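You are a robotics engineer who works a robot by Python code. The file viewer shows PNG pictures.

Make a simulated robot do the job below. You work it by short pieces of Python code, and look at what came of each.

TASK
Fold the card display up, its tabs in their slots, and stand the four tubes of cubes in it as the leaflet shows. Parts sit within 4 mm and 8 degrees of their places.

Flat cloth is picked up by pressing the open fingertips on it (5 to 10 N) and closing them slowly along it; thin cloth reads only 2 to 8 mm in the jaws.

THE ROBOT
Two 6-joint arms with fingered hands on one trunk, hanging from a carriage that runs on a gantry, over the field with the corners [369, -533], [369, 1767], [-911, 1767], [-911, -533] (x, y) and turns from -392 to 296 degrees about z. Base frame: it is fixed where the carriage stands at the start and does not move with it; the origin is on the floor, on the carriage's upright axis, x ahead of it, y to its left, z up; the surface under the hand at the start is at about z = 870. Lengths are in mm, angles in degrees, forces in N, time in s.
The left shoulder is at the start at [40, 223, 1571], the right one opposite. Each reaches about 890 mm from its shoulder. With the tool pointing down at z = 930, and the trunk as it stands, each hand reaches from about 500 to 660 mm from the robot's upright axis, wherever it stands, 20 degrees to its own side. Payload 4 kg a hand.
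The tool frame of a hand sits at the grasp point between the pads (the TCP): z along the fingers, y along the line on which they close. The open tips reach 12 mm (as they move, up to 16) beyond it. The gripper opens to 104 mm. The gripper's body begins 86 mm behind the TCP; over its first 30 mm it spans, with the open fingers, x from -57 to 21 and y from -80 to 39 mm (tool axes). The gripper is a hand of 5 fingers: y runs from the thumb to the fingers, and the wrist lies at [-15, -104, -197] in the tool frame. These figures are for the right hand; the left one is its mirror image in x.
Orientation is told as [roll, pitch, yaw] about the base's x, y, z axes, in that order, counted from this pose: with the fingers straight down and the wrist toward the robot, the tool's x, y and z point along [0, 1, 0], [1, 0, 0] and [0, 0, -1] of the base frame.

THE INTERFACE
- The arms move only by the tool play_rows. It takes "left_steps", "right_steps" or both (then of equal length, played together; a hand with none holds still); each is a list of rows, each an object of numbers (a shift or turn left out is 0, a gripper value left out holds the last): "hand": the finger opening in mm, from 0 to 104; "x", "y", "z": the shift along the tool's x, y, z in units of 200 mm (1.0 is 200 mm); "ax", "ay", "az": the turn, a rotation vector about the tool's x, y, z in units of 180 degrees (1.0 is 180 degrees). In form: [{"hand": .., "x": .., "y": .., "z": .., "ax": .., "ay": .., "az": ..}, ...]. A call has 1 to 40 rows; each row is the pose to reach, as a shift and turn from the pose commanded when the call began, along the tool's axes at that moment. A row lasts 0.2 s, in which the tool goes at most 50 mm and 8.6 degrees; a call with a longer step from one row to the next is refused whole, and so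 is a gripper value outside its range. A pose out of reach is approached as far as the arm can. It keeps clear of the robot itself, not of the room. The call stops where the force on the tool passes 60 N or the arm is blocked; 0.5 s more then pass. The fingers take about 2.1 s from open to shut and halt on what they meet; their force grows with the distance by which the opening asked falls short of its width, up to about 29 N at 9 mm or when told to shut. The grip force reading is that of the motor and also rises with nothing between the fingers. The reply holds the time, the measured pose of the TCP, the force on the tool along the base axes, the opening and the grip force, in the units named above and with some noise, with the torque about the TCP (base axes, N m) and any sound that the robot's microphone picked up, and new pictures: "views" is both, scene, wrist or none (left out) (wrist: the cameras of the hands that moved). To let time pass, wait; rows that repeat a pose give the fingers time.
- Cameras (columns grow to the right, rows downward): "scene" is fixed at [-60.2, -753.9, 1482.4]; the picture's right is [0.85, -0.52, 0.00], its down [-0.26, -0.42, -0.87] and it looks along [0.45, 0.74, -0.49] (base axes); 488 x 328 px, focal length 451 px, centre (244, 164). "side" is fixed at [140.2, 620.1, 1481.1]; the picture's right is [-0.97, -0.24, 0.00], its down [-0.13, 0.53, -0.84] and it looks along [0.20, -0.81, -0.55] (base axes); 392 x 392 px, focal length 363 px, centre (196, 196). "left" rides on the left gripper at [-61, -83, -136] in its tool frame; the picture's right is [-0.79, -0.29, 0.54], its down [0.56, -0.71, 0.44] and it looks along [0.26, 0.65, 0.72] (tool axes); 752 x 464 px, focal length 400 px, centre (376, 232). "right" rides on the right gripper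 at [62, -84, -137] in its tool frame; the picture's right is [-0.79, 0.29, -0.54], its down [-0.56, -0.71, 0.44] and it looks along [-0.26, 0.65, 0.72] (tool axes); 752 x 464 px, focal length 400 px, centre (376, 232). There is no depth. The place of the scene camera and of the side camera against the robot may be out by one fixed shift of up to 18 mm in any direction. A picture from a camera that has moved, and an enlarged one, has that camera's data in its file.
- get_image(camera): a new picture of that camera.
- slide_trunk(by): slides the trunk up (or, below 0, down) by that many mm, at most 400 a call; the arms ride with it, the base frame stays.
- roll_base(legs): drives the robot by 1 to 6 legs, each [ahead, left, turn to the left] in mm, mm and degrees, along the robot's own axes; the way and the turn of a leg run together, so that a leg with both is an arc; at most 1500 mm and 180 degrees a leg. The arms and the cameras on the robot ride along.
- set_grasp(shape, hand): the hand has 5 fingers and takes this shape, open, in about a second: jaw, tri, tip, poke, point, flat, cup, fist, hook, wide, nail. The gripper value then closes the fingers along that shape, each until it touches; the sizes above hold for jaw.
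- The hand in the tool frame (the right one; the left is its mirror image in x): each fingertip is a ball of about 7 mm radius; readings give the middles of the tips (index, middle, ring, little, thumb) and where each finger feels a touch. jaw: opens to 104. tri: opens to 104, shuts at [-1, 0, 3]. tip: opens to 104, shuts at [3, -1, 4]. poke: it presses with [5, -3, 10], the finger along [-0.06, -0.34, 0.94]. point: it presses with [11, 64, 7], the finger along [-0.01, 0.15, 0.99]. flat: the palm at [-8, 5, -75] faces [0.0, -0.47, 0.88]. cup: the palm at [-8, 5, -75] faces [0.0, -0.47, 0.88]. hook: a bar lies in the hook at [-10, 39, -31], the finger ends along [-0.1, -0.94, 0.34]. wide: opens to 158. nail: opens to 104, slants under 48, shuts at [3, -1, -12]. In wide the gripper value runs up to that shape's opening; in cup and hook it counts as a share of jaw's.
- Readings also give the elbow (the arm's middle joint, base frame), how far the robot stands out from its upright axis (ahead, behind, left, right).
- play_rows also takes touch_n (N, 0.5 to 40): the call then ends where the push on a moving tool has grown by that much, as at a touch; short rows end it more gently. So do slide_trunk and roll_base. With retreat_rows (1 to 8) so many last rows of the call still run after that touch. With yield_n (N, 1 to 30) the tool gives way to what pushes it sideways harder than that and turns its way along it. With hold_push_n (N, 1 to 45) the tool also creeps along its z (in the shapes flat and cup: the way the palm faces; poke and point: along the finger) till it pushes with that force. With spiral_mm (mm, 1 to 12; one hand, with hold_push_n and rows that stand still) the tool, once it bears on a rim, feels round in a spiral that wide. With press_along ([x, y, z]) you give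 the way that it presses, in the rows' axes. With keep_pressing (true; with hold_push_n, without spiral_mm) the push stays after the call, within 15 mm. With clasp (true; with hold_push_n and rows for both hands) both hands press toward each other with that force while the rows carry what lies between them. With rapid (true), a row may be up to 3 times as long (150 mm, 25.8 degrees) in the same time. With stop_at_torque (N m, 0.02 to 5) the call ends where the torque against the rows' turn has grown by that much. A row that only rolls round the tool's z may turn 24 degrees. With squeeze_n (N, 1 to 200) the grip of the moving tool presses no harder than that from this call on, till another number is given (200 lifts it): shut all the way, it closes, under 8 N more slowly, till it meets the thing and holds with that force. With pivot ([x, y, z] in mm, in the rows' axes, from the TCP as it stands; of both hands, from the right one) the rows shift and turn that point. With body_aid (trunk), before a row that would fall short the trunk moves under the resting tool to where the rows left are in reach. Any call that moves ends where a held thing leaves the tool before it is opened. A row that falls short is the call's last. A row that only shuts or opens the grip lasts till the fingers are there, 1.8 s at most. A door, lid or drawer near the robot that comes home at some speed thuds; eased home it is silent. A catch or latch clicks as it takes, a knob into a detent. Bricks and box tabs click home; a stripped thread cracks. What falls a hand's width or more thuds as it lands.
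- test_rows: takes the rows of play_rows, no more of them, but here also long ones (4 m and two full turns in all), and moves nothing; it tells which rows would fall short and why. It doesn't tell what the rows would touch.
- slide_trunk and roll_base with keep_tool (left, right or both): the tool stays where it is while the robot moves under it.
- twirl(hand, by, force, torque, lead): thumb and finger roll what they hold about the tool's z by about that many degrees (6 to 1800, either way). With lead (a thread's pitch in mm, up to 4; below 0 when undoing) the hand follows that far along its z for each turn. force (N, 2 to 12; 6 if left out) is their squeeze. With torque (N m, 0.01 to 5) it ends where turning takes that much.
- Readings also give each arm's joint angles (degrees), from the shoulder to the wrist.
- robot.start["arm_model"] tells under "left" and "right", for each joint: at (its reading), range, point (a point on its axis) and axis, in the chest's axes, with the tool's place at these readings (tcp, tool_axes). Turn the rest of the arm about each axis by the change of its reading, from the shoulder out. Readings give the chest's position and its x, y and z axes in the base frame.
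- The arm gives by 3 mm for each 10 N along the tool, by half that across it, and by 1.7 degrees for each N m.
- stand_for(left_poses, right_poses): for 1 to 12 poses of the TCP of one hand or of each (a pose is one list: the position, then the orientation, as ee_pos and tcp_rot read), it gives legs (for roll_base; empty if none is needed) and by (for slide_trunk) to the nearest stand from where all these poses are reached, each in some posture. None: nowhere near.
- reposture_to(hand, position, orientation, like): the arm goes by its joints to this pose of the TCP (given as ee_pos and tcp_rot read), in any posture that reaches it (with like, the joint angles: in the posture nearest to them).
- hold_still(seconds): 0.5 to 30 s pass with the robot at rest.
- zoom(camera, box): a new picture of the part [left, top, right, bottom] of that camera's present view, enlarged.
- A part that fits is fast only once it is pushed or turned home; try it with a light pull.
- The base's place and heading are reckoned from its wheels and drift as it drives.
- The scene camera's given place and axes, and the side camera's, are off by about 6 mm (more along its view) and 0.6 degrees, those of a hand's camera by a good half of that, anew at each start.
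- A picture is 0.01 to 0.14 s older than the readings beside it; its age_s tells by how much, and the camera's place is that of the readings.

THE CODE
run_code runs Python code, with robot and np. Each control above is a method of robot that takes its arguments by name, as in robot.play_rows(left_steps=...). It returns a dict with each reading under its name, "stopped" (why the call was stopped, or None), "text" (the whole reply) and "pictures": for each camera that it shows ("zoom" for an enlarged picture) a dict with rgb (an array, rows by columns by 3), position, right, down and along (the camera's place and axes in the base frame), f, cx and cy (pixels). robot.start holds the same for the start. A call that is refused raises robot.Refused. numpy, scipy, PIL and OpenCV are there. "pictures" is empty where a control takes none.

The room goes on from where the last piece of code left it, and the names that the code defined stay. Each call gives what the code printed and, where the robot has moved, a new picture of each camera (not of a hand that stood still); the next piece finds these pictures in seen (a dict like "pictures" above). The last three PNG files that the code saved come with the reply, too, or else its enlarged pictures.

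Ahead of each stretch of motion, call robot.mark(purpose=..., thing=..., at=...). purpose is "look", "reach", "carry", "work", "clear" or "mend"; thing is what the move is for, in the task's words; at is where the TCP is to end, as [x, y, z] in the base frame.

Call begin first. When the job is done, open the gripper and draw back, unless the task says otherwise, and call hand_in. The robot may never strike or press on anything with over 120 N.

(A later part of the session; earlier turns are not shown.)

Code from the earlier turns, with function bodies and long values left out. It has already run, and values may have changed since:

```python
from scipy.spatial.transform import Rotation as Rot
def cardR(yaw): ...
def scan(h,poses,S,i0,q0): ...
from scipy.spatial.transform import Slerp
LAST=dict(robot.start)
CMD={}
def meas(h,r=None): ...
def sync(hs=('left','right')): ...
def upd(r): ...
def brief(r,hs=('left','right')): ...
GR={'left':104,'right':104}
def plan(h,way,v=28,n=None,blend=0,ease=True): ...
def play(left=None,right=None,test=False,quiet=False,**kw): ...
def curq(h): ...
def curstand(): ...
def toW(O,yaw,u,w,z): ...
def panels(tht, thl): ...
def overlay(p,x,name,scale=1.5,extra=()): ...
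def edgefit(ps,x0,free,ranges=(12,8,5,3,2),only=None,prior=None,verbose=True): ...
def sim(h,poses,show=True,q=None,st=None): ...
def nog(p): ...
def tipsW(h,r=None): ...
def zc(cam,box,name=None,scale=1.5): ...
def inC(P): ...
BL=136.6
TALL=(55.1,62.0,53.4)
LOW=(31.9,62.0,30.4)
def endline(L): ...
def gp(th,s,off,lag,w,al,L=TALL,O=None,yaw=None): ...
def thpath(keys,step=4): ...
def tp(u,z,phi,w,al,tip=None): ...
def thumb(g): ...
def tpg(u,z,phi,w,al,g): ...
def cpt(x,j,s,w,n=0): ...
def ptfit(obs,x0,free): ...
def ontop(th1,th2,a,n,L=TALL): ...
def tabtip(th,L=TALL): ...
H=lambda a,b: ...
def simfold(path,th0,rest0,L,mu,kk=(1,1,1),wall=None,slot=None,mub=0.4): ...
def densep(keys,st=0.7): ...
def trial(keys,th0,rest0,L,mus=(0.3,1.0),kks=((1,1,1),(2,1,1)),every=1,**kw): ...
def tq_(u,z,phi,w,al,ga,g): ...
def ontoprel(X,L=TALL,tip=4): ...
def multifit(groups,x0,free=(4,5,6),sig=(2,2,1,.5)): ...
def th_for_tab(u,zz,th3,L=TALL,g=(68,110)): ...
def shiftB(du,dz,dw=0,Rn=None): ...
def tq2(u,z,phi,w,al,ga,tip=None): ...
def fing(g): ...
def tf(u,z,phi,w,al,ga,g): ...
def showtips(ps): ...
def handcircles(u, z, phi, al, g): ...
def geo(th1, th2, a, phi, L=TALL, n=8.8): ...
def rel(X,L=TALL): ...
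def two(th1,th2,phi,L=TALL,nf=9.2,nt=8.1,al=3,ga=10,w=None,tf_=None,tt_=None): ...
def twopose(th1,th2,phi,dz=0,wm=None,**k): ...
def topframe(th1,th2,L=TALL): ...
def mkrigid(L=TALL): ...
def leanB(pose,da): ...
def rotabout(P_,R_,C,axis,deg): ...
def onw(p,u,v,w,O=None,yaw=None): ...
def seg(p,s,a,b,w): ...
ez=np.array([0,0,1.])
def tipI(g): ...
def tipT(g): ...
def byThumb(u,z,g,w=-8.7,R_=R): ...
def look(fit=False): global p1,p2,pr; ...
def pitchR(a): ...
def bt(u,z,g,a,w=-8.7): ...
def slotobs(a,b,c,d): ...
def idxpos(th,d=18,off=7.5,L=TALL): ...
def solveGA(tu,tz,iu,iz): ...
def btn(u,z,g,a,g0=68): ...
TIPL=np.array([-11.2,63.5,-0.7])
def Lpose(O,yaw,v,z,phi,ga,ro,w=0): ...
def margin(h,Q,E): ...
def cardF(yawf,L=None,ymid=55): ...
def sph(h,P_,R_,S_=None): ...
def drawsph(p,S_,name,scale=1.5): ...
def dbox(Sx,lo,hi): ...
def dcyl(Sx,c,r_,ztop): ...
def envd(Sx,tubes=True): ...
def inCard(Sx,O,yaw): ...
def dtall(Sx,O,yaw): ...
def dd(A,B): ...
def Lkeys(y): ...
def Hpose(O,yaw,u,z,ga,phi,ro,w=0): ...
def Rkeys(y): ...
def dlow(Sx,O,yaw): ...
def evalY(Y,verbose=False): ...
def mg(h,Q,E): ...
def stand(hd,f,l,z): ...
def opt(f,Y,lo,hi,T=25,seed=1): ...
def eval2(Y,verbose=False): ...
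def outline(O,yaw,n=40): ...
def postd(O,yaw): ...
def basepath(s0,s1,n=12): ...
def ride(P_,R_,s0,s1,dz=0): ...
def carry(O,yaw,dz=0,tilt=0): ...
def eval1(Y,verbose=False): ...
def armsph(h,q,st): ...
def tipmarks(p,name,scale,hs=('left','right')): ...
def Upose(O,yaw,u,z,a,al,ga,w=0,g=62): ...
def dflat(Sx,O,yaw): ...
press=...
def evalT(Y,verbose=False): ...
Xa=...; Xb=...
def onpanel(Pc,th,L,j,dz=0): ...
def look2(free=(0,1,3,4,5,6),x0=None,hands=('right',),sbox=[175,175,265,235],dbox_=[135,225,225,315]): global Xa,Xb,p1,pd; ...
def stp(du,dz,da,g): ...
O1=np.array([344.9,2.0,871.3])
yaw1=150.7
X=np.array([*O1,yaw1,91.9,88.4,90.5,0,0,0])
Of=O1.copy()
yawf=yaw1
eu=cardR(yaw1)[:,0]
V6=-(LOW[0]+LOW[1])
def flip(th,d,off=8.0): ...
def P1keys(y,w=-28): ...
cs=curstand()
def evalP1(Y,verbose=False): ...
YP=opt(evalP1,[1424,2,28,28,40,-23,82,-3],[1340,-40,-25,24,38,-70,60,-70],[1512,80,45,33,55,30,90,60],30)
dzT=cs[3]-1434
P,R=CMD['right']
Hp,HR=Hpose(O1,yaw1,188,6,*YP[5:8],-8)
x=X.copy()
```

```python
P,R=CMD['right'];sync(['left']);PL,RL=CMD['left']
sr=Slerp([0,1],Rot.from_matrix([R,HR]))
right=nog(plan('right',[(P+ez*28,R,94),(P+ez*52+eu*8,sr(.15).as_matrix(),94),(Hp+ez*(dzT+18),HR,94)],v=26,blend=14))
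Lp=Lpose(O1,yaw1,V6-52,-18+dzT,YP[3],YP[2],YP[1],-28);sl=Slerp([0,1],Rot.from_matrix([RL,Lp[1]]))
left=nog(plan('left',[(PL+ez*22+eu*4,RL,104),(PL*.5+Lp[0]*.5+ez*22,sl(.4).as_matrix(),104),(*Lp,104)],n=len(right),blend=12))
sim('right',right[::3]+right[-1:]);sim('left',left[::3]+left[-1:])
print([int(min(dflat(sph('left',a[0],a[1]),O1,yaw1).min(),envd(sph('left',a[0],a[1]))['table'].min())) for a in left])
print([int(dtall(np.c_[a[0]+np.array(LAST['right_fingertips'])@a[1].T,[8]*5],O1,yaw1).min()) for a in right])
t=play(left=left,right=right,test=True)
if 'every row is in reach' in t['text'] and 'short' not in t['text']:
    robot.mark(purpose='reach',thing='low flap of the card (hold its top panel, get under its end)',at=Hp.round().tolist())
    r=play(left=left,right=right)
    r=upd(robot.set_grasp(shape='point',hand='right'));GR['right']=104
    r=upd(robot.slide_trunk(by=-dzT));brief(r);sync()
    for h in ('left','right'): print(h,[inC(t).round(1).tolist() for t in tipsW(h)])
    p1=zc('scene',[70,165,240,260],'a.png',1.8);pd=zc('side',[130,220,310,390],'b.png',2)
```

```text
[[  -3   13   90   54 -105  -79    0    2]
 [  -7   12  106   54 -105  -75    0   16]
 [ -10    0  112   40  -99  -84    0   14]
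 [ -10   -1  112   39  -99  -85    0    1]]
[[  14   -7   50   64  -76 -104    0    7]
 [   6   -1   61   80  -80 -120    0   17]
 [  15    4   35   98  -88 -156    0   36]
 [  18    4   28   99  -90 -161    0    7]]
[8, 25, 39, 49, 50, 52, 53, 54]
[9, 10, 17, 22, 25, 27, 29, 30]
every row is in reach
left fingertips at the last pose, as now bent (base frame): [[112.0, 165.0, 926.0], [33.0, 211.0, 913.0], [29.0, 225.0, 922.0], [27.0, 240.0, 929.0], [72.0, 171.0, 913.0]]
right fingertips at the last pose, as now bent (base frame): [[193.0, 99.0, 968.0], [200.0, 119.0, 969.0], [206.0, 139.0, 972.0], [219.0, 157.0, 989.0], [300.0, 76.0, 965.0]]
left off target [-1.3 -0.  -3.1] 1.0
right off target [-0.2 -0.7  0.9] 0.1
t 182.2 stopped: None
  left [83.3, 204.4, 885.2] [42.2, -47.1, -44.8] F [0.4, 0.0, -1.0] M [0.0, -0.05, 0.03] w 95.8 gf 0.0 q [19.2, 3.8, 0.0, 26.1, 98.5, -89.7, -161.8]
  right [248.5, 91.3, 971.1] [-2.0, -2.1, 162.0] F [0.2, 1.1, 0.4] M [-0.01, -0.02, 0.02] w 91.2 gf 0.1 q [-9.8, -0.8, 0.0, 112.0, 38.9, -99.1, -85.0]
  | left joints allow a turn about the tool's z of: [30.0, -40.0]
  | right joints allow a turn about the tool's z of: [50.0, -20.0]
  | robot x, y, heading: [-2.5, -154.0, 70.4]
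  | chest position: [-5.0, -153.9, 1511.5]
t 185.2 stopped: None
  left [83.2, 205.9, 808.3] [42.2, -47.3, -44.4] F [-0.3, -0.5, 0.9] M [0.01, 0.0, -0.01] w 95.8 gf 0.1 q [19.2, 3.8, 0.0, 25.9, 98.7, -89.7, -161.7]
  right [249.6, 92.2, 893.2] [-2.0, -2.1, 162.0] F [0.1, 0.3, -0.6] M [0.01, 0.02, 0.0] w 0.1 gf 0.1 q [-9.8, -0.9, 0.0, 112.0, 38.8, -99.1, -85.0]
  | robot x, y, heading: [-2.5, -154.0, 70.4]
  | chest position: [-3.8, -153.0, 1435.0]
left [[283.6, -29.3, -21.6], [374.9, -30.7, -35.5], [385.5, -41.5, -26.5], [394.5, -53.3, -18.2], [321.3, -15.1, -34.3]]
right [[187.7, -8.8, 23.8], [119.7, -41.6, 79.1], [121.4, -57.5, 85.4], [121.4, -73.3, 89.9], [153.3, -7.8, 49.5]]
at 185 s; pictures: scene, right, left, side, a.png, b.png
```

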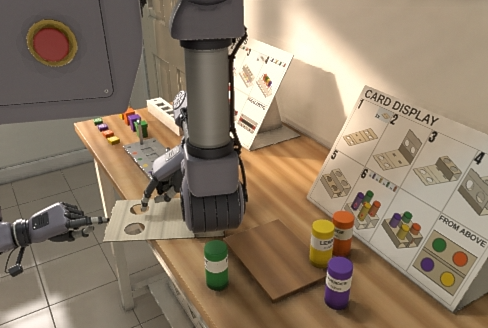

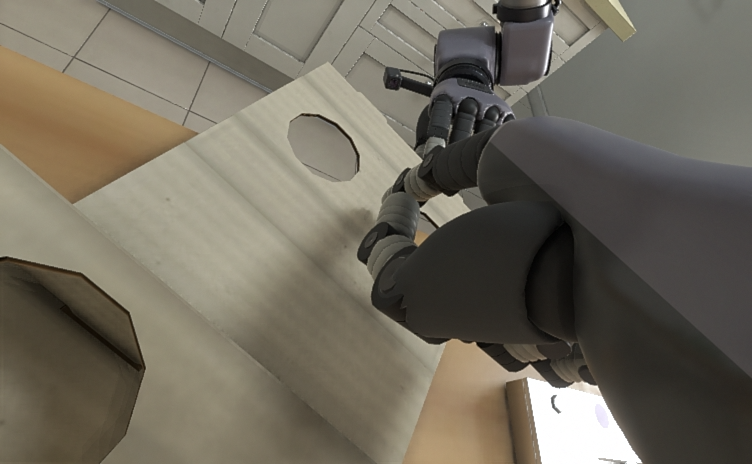

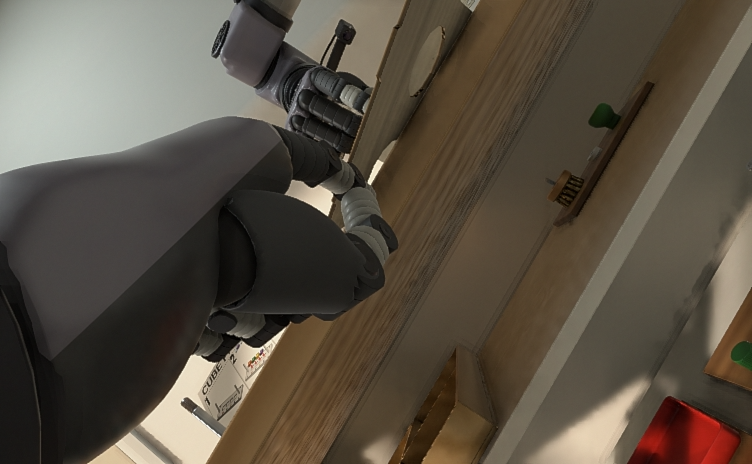

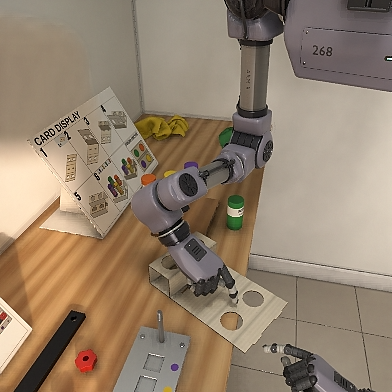

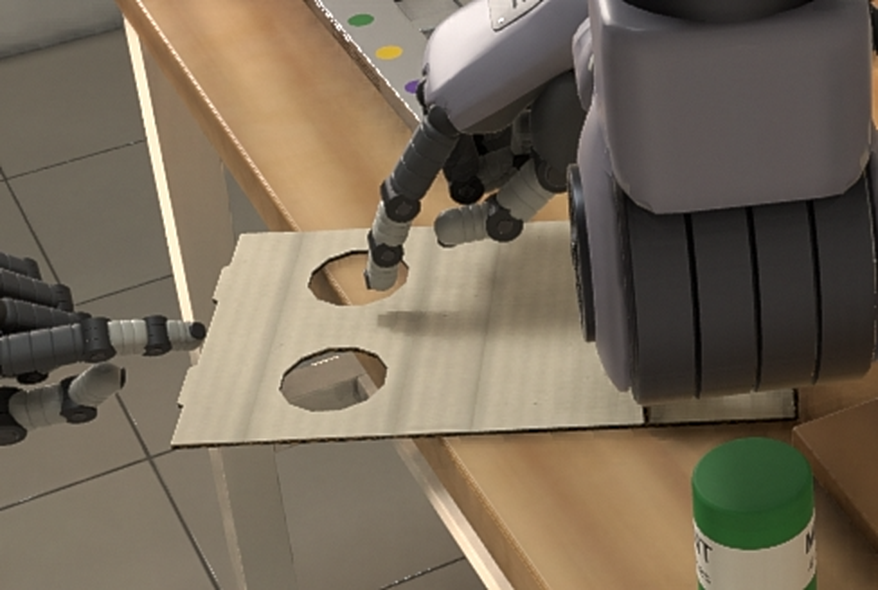

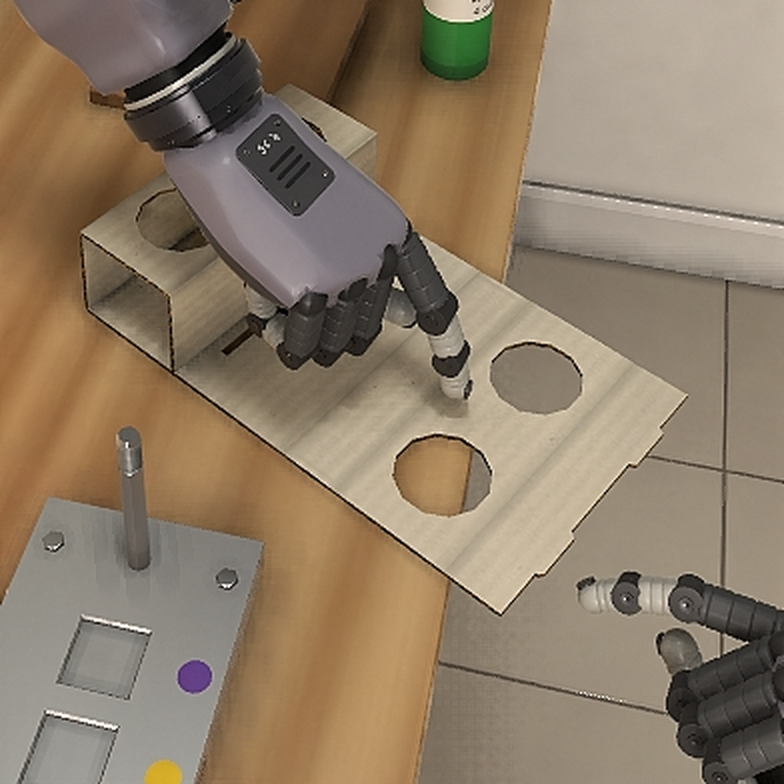

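```python
Xb=edgefit([pd],X,[0,1,3],ranges=(24,16,10,6,3,2));Xb=edgefit([pd],Xb,[0,1,3,4,5,6,7,8,9],ranges=(4,3,2));Xa=edgefit([p1],Xb,[0,1,3],ranges=(8,5,3,2))
overlay(pd,Xb,'b.png',2)
pa=zc('side',[205,275,305,375]);tipmarks(pa,'a.png',2)
pb=zc('scene',[80,185,170,245]);tipmarks(pb,'c.png',1.8)
```

```text
fit [342.0, 7.0, 871.3, 151.9, 91.9, 88.4, 90.5, 0.0, 0.0, 0.0] n 521 inl 481
fit [341.9, 6.9, 871.3, 151.9, 91.3, 89.2, 90.9, 0.7, -1.3, 1.6] n 520 inl 486
fit [341.3, 7.2, 871.3, 151.8, 91.3, 89.2, 90.9, 0.7, -1.3, 1.6] n 340 inl 294
at 185 s; pictures: b.png, a.png, c.png
```

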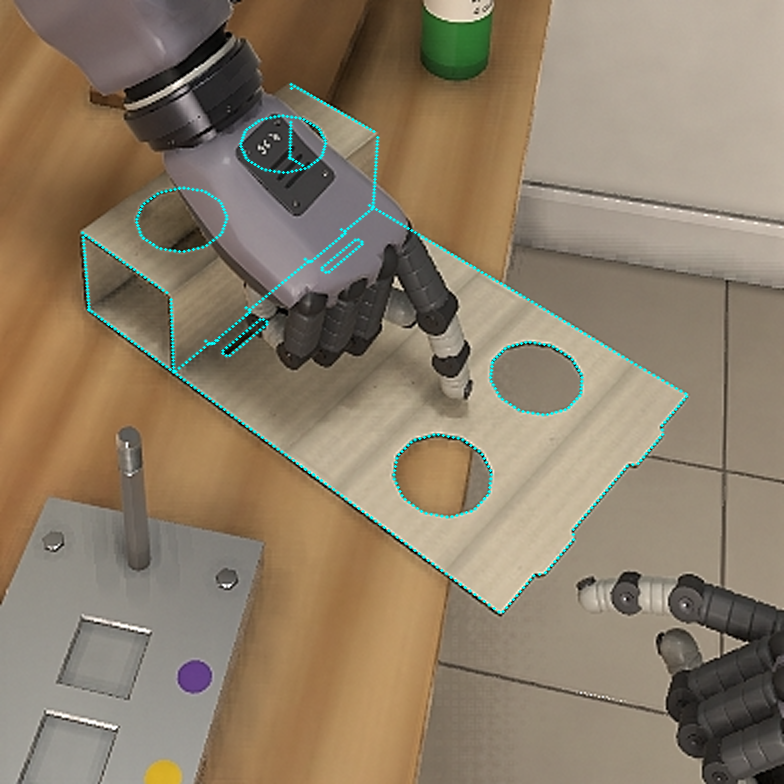

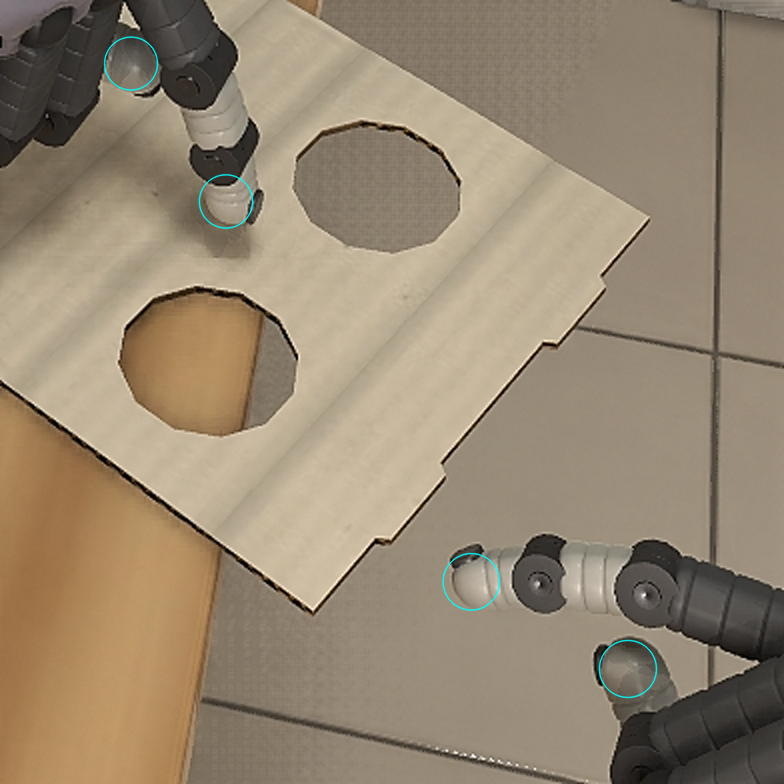

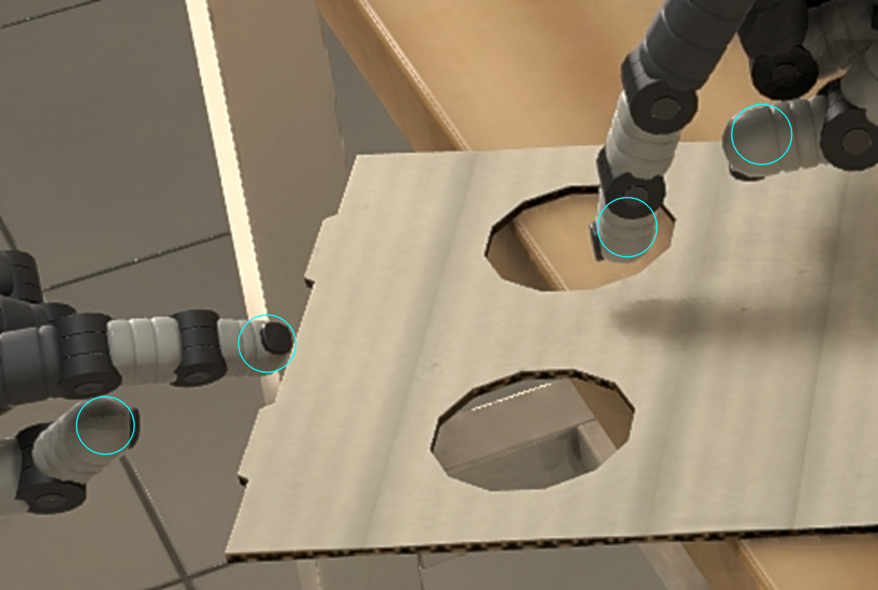

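```python
O1=np.array([341.7,7.0,871.3]);yaw1=151.9;X=np.array([*O1,yaw1,91.5,88.8,90.7,0,0,0]);Of=O1.copy();yawf=yaw1;eu=cardR(yaw1)[:,0];ew=cardR(yaw1)[:,1]
Hp,HR=Hpose(O1,yaw1,187,9,*YP[5:8],-11)
ro,ga,f0,f2=YP[1:5]
def LP(v,z,phi,w=-29): return (*Lpose(O1,yaw1,v,z,phi,ga,ro,w),None)
right=nog(plan('right',[(Hp,HR,104)],n=4,ease=False))
left=[LP(V6-42,-20,f0),LP(V6-33,-18,f0),LP(V6-28,-16.5,f0),LP(V6-27,-15,f0)]
r=play(left=left,right=right)
r=press('right',15,5)
for h in ('left','right'): print(h,inC(tipsW(h)[0]).round(1))
```

```text
left off target [ 1.8 -0.6 -0.2] 0.3
right off target [ 0.1 -1.5 -0.1] 0.2
t 186.5 stopped: None
  left [101.5, 192.4, 813.5] [42.3, -47.9, -43.6] F [-0.9, 0.4, -1.0] M [-0.01, 0.02, -0.01] w 95.8 gf 0.0 q [11.5, 2.2, 0.0, 40.7, 98.9, -86.6, -154.9]
  right [246.0, 95.7, 877.5] [-2.0, -2.2, 163.0] F [1.1, -0.5, 0.7] M [-0.03, 0.01, 0.0] w 0.1 gf 0.1 q [-8.8, -1.8, 0.0, 108.2, 37.9, -97.7, -87.7]
  | right_touch: [[12.1, 63.5, 6.2], -, -, -, -]
  | left joints allow a turn about the tool's z of: [40.0, -110.0]
  | right joints allow a turn about the tool's z of: [50.0, -30.0]
  | robot x, y, heading: [-2.5, -154.0, 70.4]
  | chest position: [-3.8, -153.4, 1435.0]
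right off target [ 1.  -0.1 -5.3] 1.5
t 187.6 stopped: None
  right [246.9, 97.1, 872.3] [-1.9, -3.6, 163.3] F [4.3, -3.0, 12.9] M [0.11, 0.95, 0.17] w 0.1 gf 0.1 q [-8.5, -0.7, 0.0, 106.7, 40.4, -96.8, -88.1]
  | left_mean force: [0.13, 0.14, -0.24]
  | right_mean force: [2.84, -2.23, 9.33]
  | right_still pressing with: 15
  | right_touch: [[15.4, 68.4, 3.9], -, -, -, -]
  | right joints allow a turn about the tool's z of: [50.0, -30.0]
  | robot x, y, heading: [-2.5, -154.0, 70.4]
  | chest position: [-3.7, -155.2, 1434.2]
left [256.3 -30.4 -16.2]
right [188.  -10.1   5.7]
at 188 s; pictures: scene, right, left, side
```

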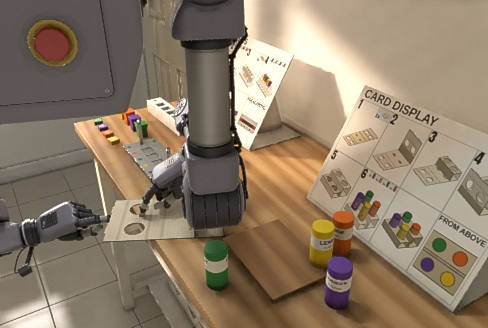

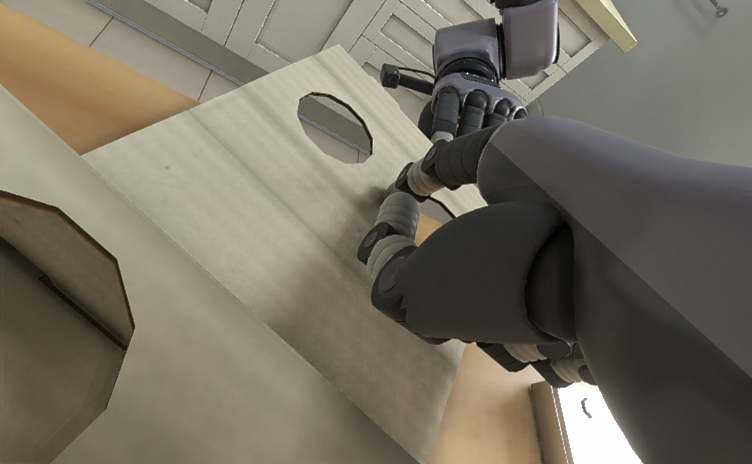

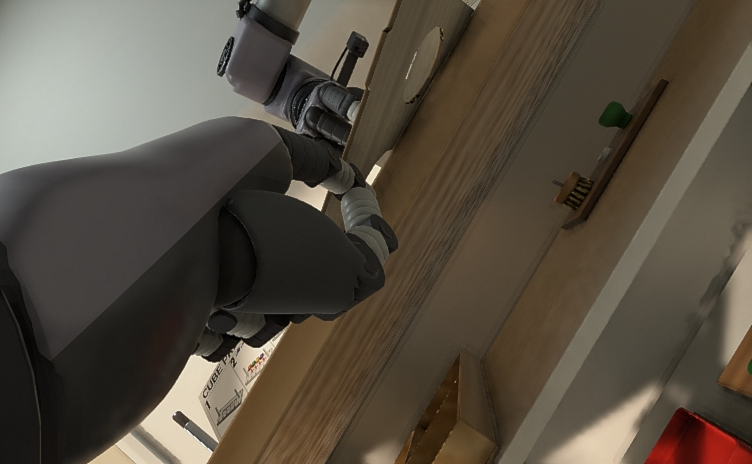

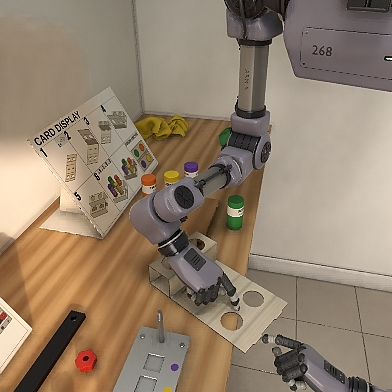

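```python
def look3(x0=None,free=(0,1,3),hands=('left','right'),sbox=[75,175,195,256],dbox_=[185,255,305,375],rg=(14,9,5,3,2)):
    global p1,pd,Xa,Xb
    for h in hands: print(h,inC(tipsW(h)[0]).round(1),'F',(cardR(yaw1).T@np.array(LAST[h+'_ft_force'])).round(1))
    p1=zc('scene',sbox);pd=zc('side',dbox_);x0=X if x0 is None else x0
    Xb=edgefit([pd],x0,list(free),ranges=rg);Xa=edgefit([p1],Xb,list(free),ranges=rg[1:])
    overlay(p1,Xa,'a.png',1.8);overlay(pd,Xb,'b.png',2)
look3()
```

```text
left [256.3 -30.4 -16.2] F [0.  0.  0.6]
right [188.  -10.1   5.7] F [-5.2  0.6 12.9]
fit [341.3, 7.1, 871.3, 151.8, 91.5, 88.8, 90.7, 0.0, 0.0, 0.0] n 276 inl 272
fit [341.3, 7.6, 871.3, 151.9, 91.5, 88.8, 90.7, 0.0, 0.0, 0.0] n 291 inl 267
at 188 s; pictures: a.png, b.png
```

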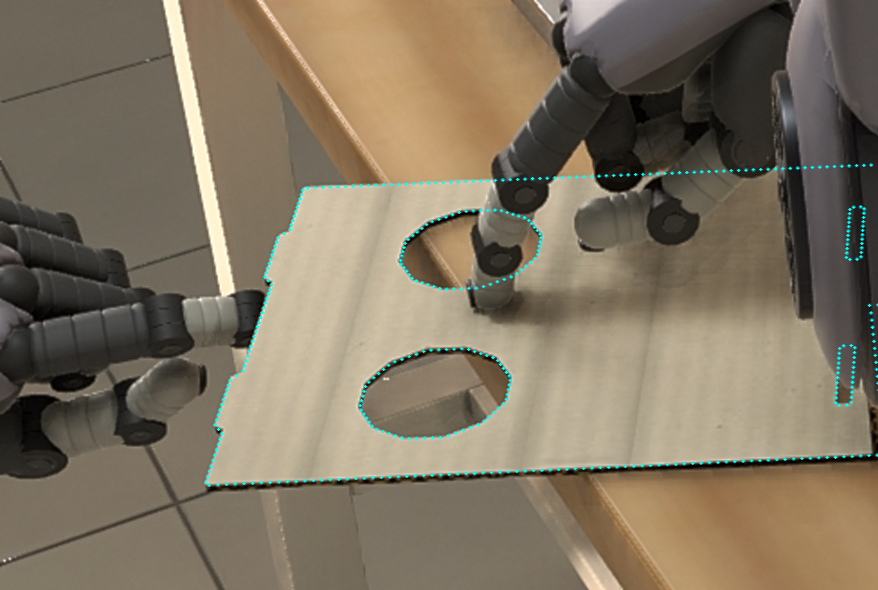

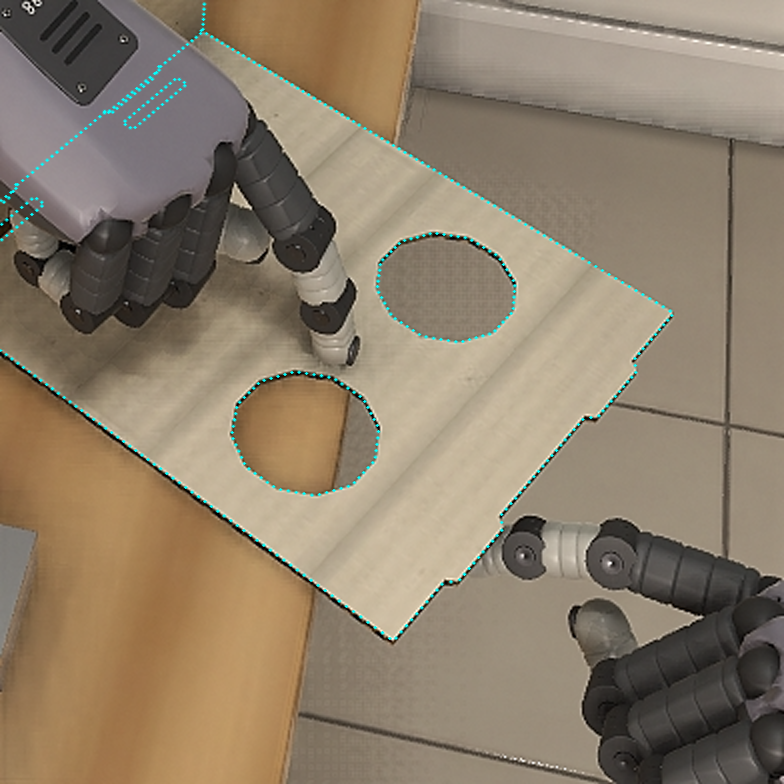

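```python
O1=np.array([341.3,7.3,871.3]);yaw1=151.85;X[:3]=O1;X[3]=yaw1
left=[LP(V6-26.5,-11,f0)]+[LP(*flip(t,d),f0+(f2-f0)*t/165) for t,d in ((8,26),(22,26),(37,25.5),(52,25),(67,25),(82,24.5),(97,24.5),(110,24.5),(121,24.5),(128,24.5))]
robot.mark(purpose='work',thing='end panel of the low flap (fold it over)',at=left[-1][0].round().tolist())
r=play(left=left,touch_n=12)
x=X.copy();x[9]=120;look3(x,free=(0,1,3,8,9))
```

```text
left off target [ 0.8 -0.1 -0.7] 0.3
t 191.6 stopped: None
  left [127.1, 176.0, 855.2] [35.2, -43.9, -38.6] F [-0.6, 0.5, -0.9] M [0.01, 0.0, 0.0] w 0.0 gf 0.1 q [-2.6, -2.4, 0.0, 74.7, 87.3, -80.2, -132.3]
  | right_still pressing with: 15
  | right_touch: [[15.8, 66.7, 5.7], -, -, -, -]
  | left joints allow a turn about the tool's z of: [50.0, -80.0]
  | robot x, y, heading: [-2.5, -154.0, 70.4]
  | chest position: [-3.7, -155.1, 1434.1]
left [221.  -29.8  23.1] F [ 0.8 -0.2 -0.9]
right [184.5 -11.5   7.6] F [-4.3 -0.8 13.5]
fit [338.0, -5.5, 871.3, 147.5, 91.5, 88.8, 90.7, 0.0, 0.4, 90.4] n 212 inl 196
fit [337.8, -4.8, 871.3, 147.7, 91.5, 88.8, 90.7, 0.0, 0.3, 87.5] n 229 inl 199
at 192 s; pictures: scene, right, left, side, a.png, b.png
```

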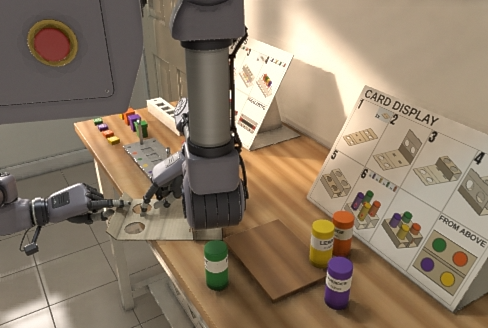

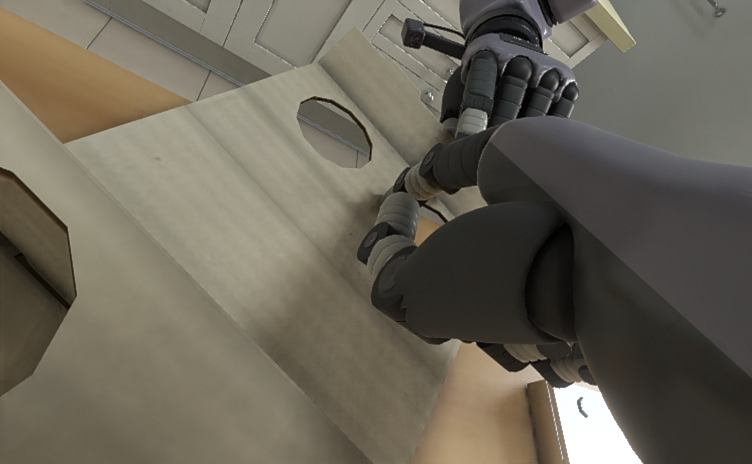

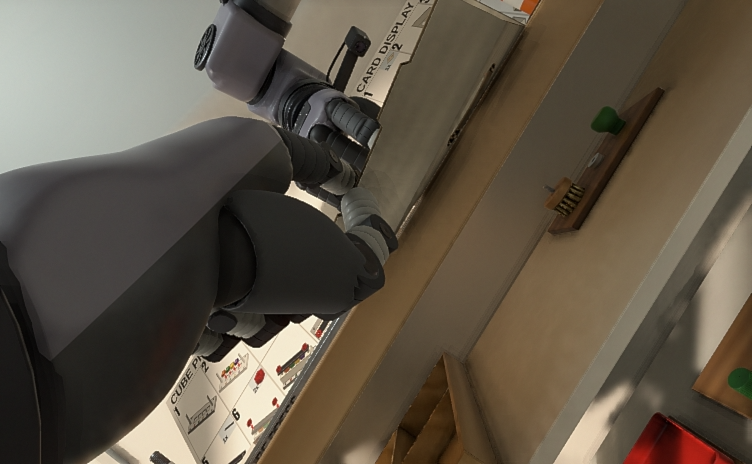

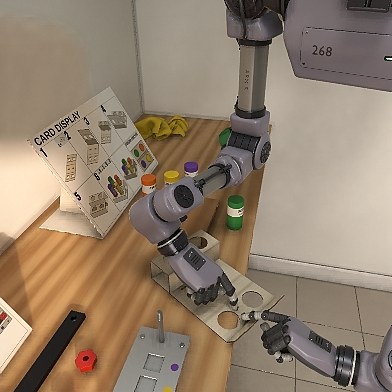

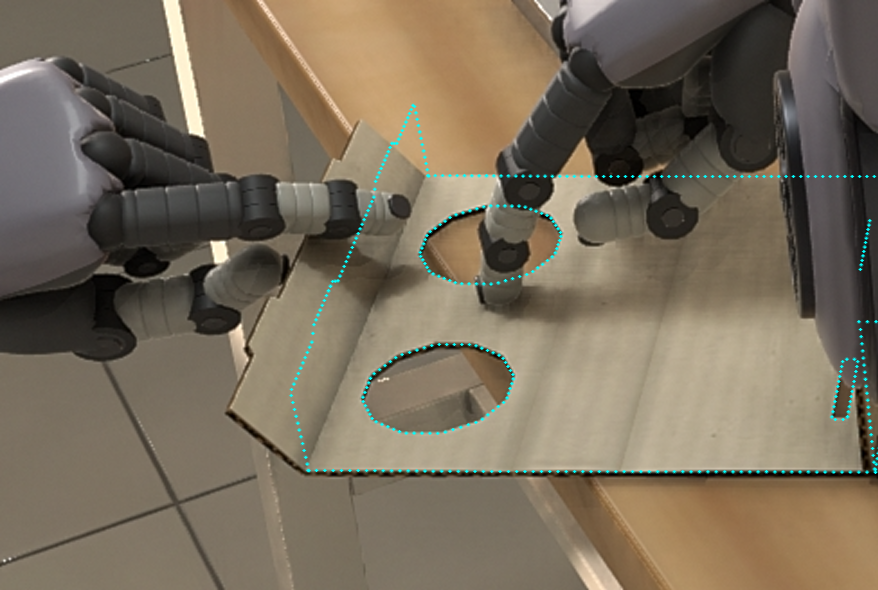

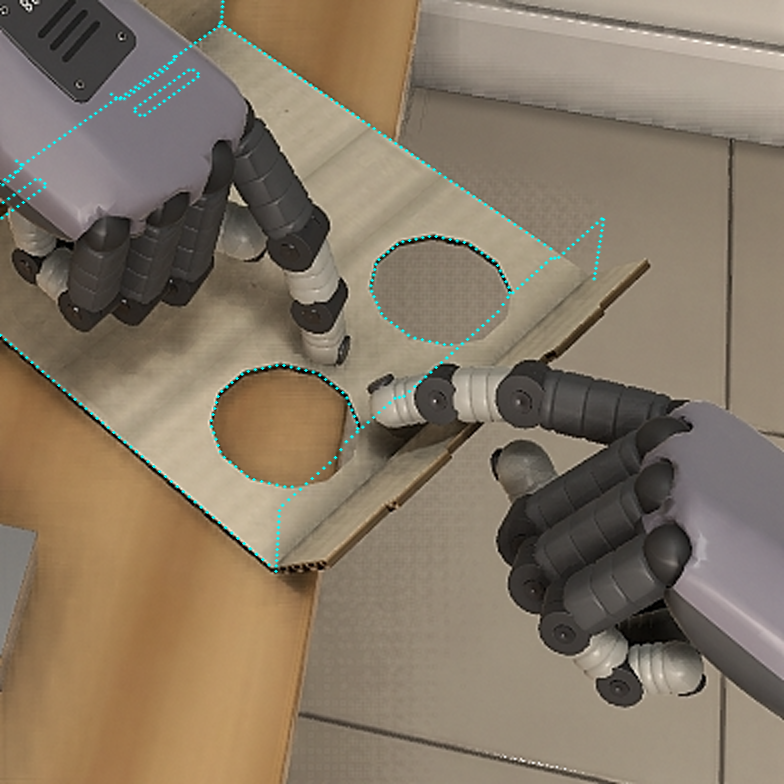

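```python
x=Xb.copy();x[8]=0;x[9]=45
Xb=edgefit([pd],x,[0,1,3,9],ranges=(14,9,5,3,2));Xa=edgefit([p1],Xb,[0,1,3,9],ranges=(9,5,3,2));overlay(pd,Xb,'b.png',2)
O1=(Xa[:3]+Xb[:3])/2;yaw1=(Xa[3]+Xb[3])/2;X=Xb.copy();X[:3]=O1;X[3]=yaw1;Of=O1.copy();yawf=yaw1;eu=cardR(yaw1)[:,0];ew=cardR(yaw1)[:,1]
print(O1,yaw1,[inC(tipsW(h)[0]).round(1) for h in ('left','right')],'edge u',(O1[0]-171)/-eu[0])
cs=curstand();sR=sph('right',*meas('right'))
def evalP1(Y,verbose=False):
    ro_,ga_,f0_,f2_,ga2=Y;w=-11
    pl=[Lpose(Of,yawf,*flip(25,24,12),f0_,ga_,ro_,w),Lpose(Of,yawf,*flip(90,19),f0_+(f2_-f0_)*.3,(ga_+ga2)/2,ro_,w),Lpose(Of,yawf,*flip(168,19,3),f2_,ga2,ro_,w)]
    cl=min(min(v[3:].min() for v in envd(sph('left',*p)).values()) for p in pl)
    c2=dbox(inCard(sph('left',*pl[2]),Of,yawf),np.array([0,-78,-2.]),np.array([232,78,4.]))[3:].min()
    QL,EL=scan('left',[pl[0],pl[2]],cs[None],1,curq('left'));m=mg('left',QL,EL)
    if verbose: print(round(cl),round(c2),round(m,1),QL[0].round(),dd(sph('left',*pl[2]),sR).min().round())
    return min(m,3.5)-max(0,10-cl)-max(0,7-c2)-abs(ga_)/40-abs(ga2)/40+f2_/30-abs(ga_-ga2)/40
YQ=opt(evalP1,[20,20,28,38,20],[-40,-25,22,34,-25],[60,45,33,55,45],12)
```

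```text
fit [337.9, -5.2, 871.3, 147.6, 91.5, 88.8, 90.7, 0.0, 0.0, 45.5] n 266 inl 254
fit [337.7, -4.9, 871.3, 147.6, 91.5, 88.8, 90.7, 0.0, 0.0, 49.8] n 281 inl 249
[337.8  -5.  871.3] 147.623297325823 [array([226.3, -25.7,  23.1]), array([188.5, -10.1,   7.6])] edge u 197.534157861114
5.2 [-24.   0.  33.  50.  -0.]
37 11 3.5 [[  16.    1.   32.   93.  -91. -112.]
 [  -3.   -6.   78.   69.  -83.  -88.]] 9.0
at 192 s; pictures: b.png
```

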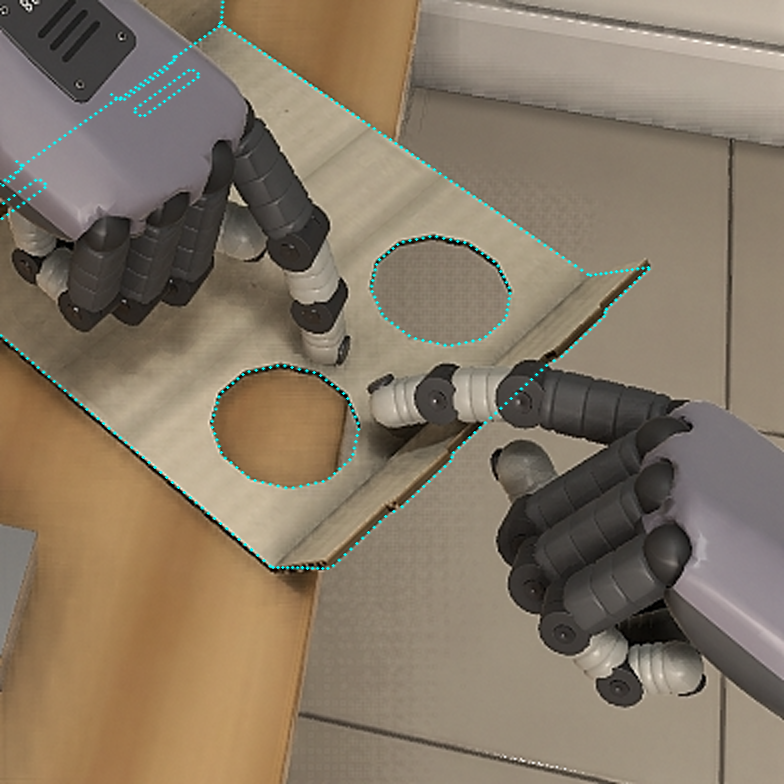

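```python
ro,ga,f0,f2=-12,4,33,48
print(evalP1([ro,ga,f0,f2,ga],True))
def LP(v,z,phi,w=-10): return (*Lpose(O1,yaw1,v,z,phi,ga,ro,w),None)
PL,RL=CMD['left'];Re=LP(0,0,f0)[1];sl=Slerp([0,1],Rot.from_matrix([RL,Re]))
def LT(v,z,w,f):
    R_=sl(f).as_matrix();return toW(O1,yaw1,BL-v,w,z)-R_@TIPL,R_,104
way=nog(plan('left',[LT(V6-6,34,-25,.05),LT(V6-26,38,-21,.3),LT(V6-42,24,-15,.65),LT(V6-38,9,-11,.95),LT(*flip(48,21,13),-10,1)],v=22,blend=8))
def dpanel(Sx,x,j):
    o,d,nn,L,_=panels(x[4:7],x[7:10])[j];c=inCard(Sx,x[:3],x[3]);q=c[:,:3]-o
    return dbox(np.c_[q@d,q[:,1],q@nn,c[:,3]],np.array([0,-78,-1.5]),np.array([L+(3 if j in(3,6) else 0),78,1.5]))
print([int(dpanel(sph('left',a[0],a[1]),X,6).min()) for a in way]);sim('left',way[::3]+way[-1:])
robot.mark(purpose='mend',thing='end panel of the low flap (get behind it again)',at=way[-1][0].round().tolist())
r=play(left=way)
sync(['right']);r=press('right',20,4)
look3(X,free=(0,1,3,9))
```

```text
36 11 3.0 [[  23.    1.   21.   91.  -94. -126.]
 [   1.   -6.   71.   73.  -86.  -99.]] 9.0
4.444932154107808
[5, 8, 5, 6, 5, 8, 10, 10, 11, 6, 4]
[[  -2   -2   75   88  -81 -131    0    1]
 [   1    1   71   91  -85 -121    0   10]
 [   8    3   54   93  -91 -118    0   17]
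 [  21    1   26   92  -94 -124    0   29]
 [  23    1   22   91  -94 -125    0    4]]
left off target [ 0.1 -0.7 -0.6] 0.5
t 194.3 stopped: None
  left [97.2, 153.3, 823.2] [-18.5, -55.0, -6.7] F [0.3, -0.2, -0.2] M [0.02, 0.0, -0.02] w 0.0 gf 0.1 q [21.5, 0.8, 0.0, 24.2, 91.5, -94.3, -123.7]
  | right_still pressing with: 15
  | right_touch: [[14.2, 66.8, 4.6], -, -, -, -]
  | left joints allow a turn about the tool's z of: [0.0, -90.0]
  | robot x, y, heading: [-2.5, -154.0, 70.4]
  | chest position: [-3.6, -155.0, 1434.1]
right off target [ 0.8  0.9 -0.3] 0.7
t 195.6 stopped: None
  right [247.8, 97.8, 873.4] [-1.9, -4.4, 163.3] F [6.0, -2.1, 19.9] M [0.13, 1.34, 0.08] w 0.0 gf 0.0 q [-8.4, -0.1, 0.0, 106.4, 41.7, -96.5, -88.0]
  | left_mean force: [-0.16, 0.02, 0.03]
  | right_mean force: [5.86, -2.32, 18.35]
  | right_still pressing with: 20
  | right_touch: [[14.2, 68.6, 4.6], -, -, -, -]
  | right joints allow a turn about the tool's z of: [50.0, -30.0]
  | robot x, y, heading: [-2.5, -154.0, 70.4]
  | chest position: [-3.4, -155.0, 1434.1]
left [253.5 -10.    5.5] F [-0.2  0.5  0.2]
right [189.1 -10.8   7.8] F [-6.2 -1.4 19.9]
fit [336.6, -5.1, 871.3, 147.5, 91.5, 88.8, 90.7, 0.0, 0.0, 45.4] n 269 inl 264
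fit [336.4, -4.7, 871.3, 147.5, 91.5, 88.8, 90.7, 0.0, 0.0, 49.9] n 293 inl 264
at 196 s; pictures: scene, right, left, side, a.png, b.png
```

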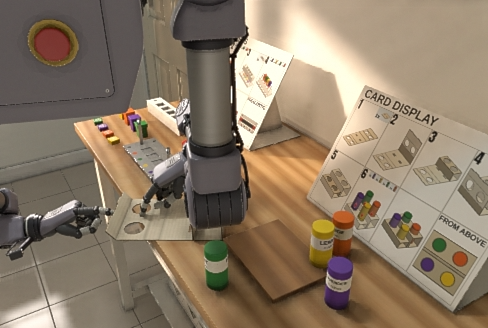

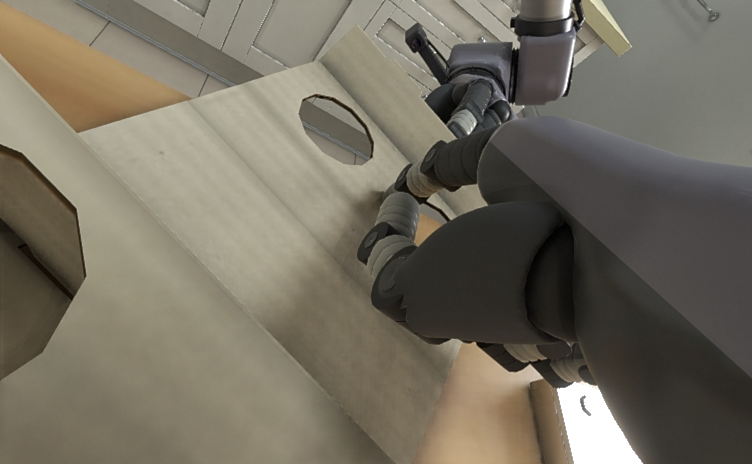

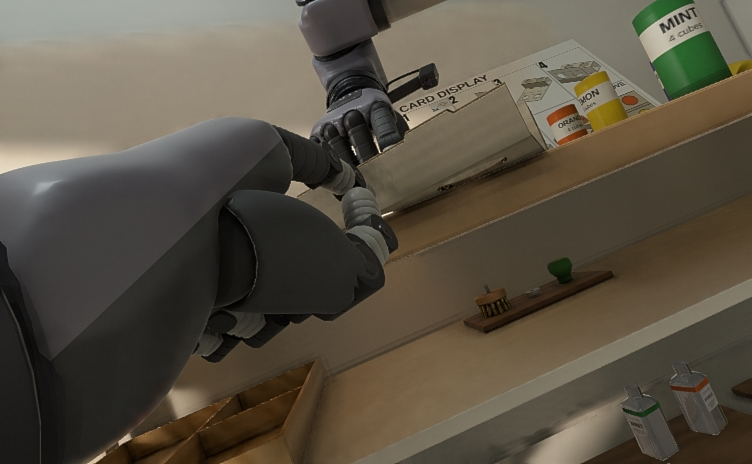

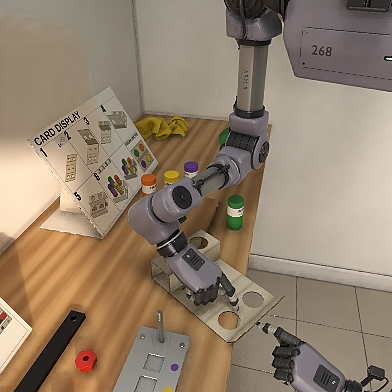

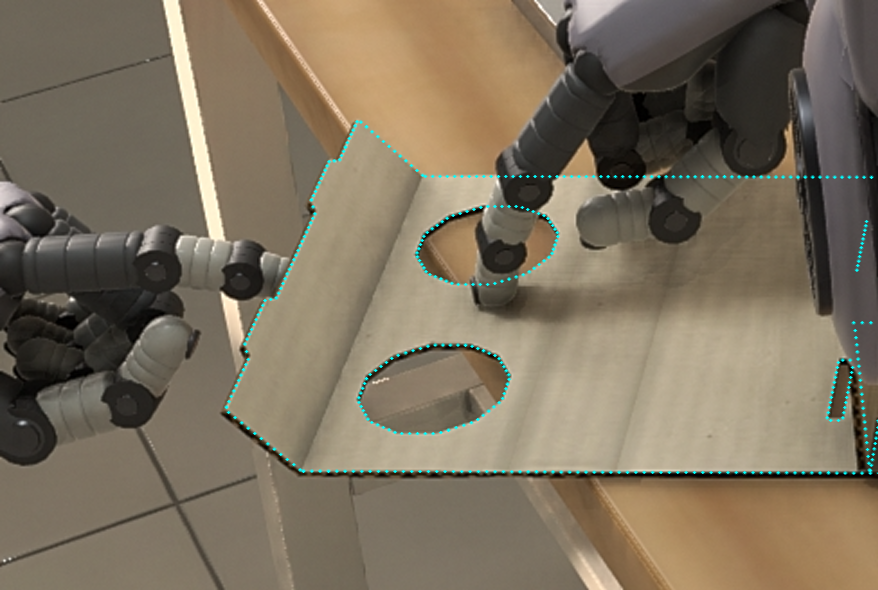

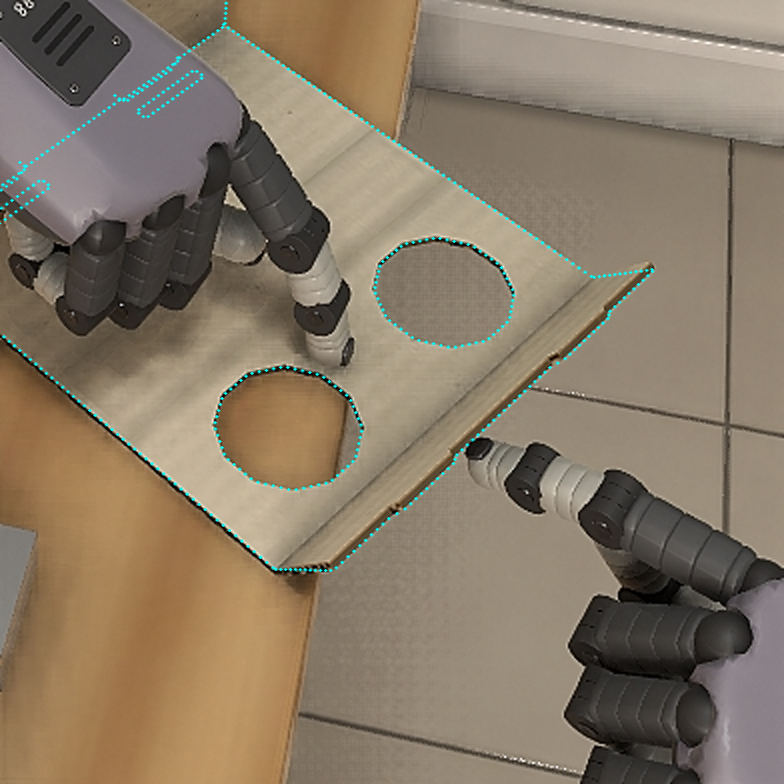

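```python
O1=(Xa[:3]+Xb[:3])/2;yaw1=(Xa[3]+Xb[3])/2;X[:3]=O1;X[3]=yaw1
def fphi(t): return f0+(f2-f0)*max(0,(t-50))/115
left=[LP(*flip(t,d),fphi(t),-10.5) for t,d in ((46,20.5),(58,19.5),(71,18.5),(84,18),(96,18),(104,18))]
robot.mark(purpose='work',thing='end panel of the low flap (fold it over)',at=left[-1][0].round().tolist())
r=play(left=left,touch_n=13)
x=X.copy();x[9]=90;look3(x,free=(0,1,3,8,9))
```

```text
left off target [-3.7  0.7  0.3] 0.4
t 197.3 stopped: None
  left [104.2, 147.9, 841.2] [-14.3, -48.4, -9.7] F [-4.7, 3.7, -2.9] M [-0.11, -0.13, 0.09] w 95.9 gf 0.0 q [4.9, -1.1, 0.0, 61.9, 85.0, -89.5, -103.7]
  | left_touch: [[-15.9, 64.4, 6.5], -, -, -, -]
  | right_still pressing with: 20
  | right_touch: [[14.6, 67.1, 5.1], -, -, -, -]
  | left joints allow a turn about the tool's z of: [80.0, -70.0]
  | robot x, y, heading: [-2.5, -154.0, 70.4]
  | chest position: [-3.3, -153.0, 1434.3]
left [238.8  -8.9  16.2] F [ 6.  -0.6 -2.9]
right [188.9  -9.5   5.9] F [-5.9 -0.3 20.4]
fit [336.8, -5.4, 871.3, 147.4, 91.5, 88.8, 90.7, 0.0, 0.2, 97.2] n 236 inl 229
fit [336.6, -4.7, 871.3, 147.5, 91.5, 88.8, 90.7, 0.0, -0.1, 91.7] n 294 inl 247
at 198 s; pictures: scene, left, side, a.png, b.png
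```

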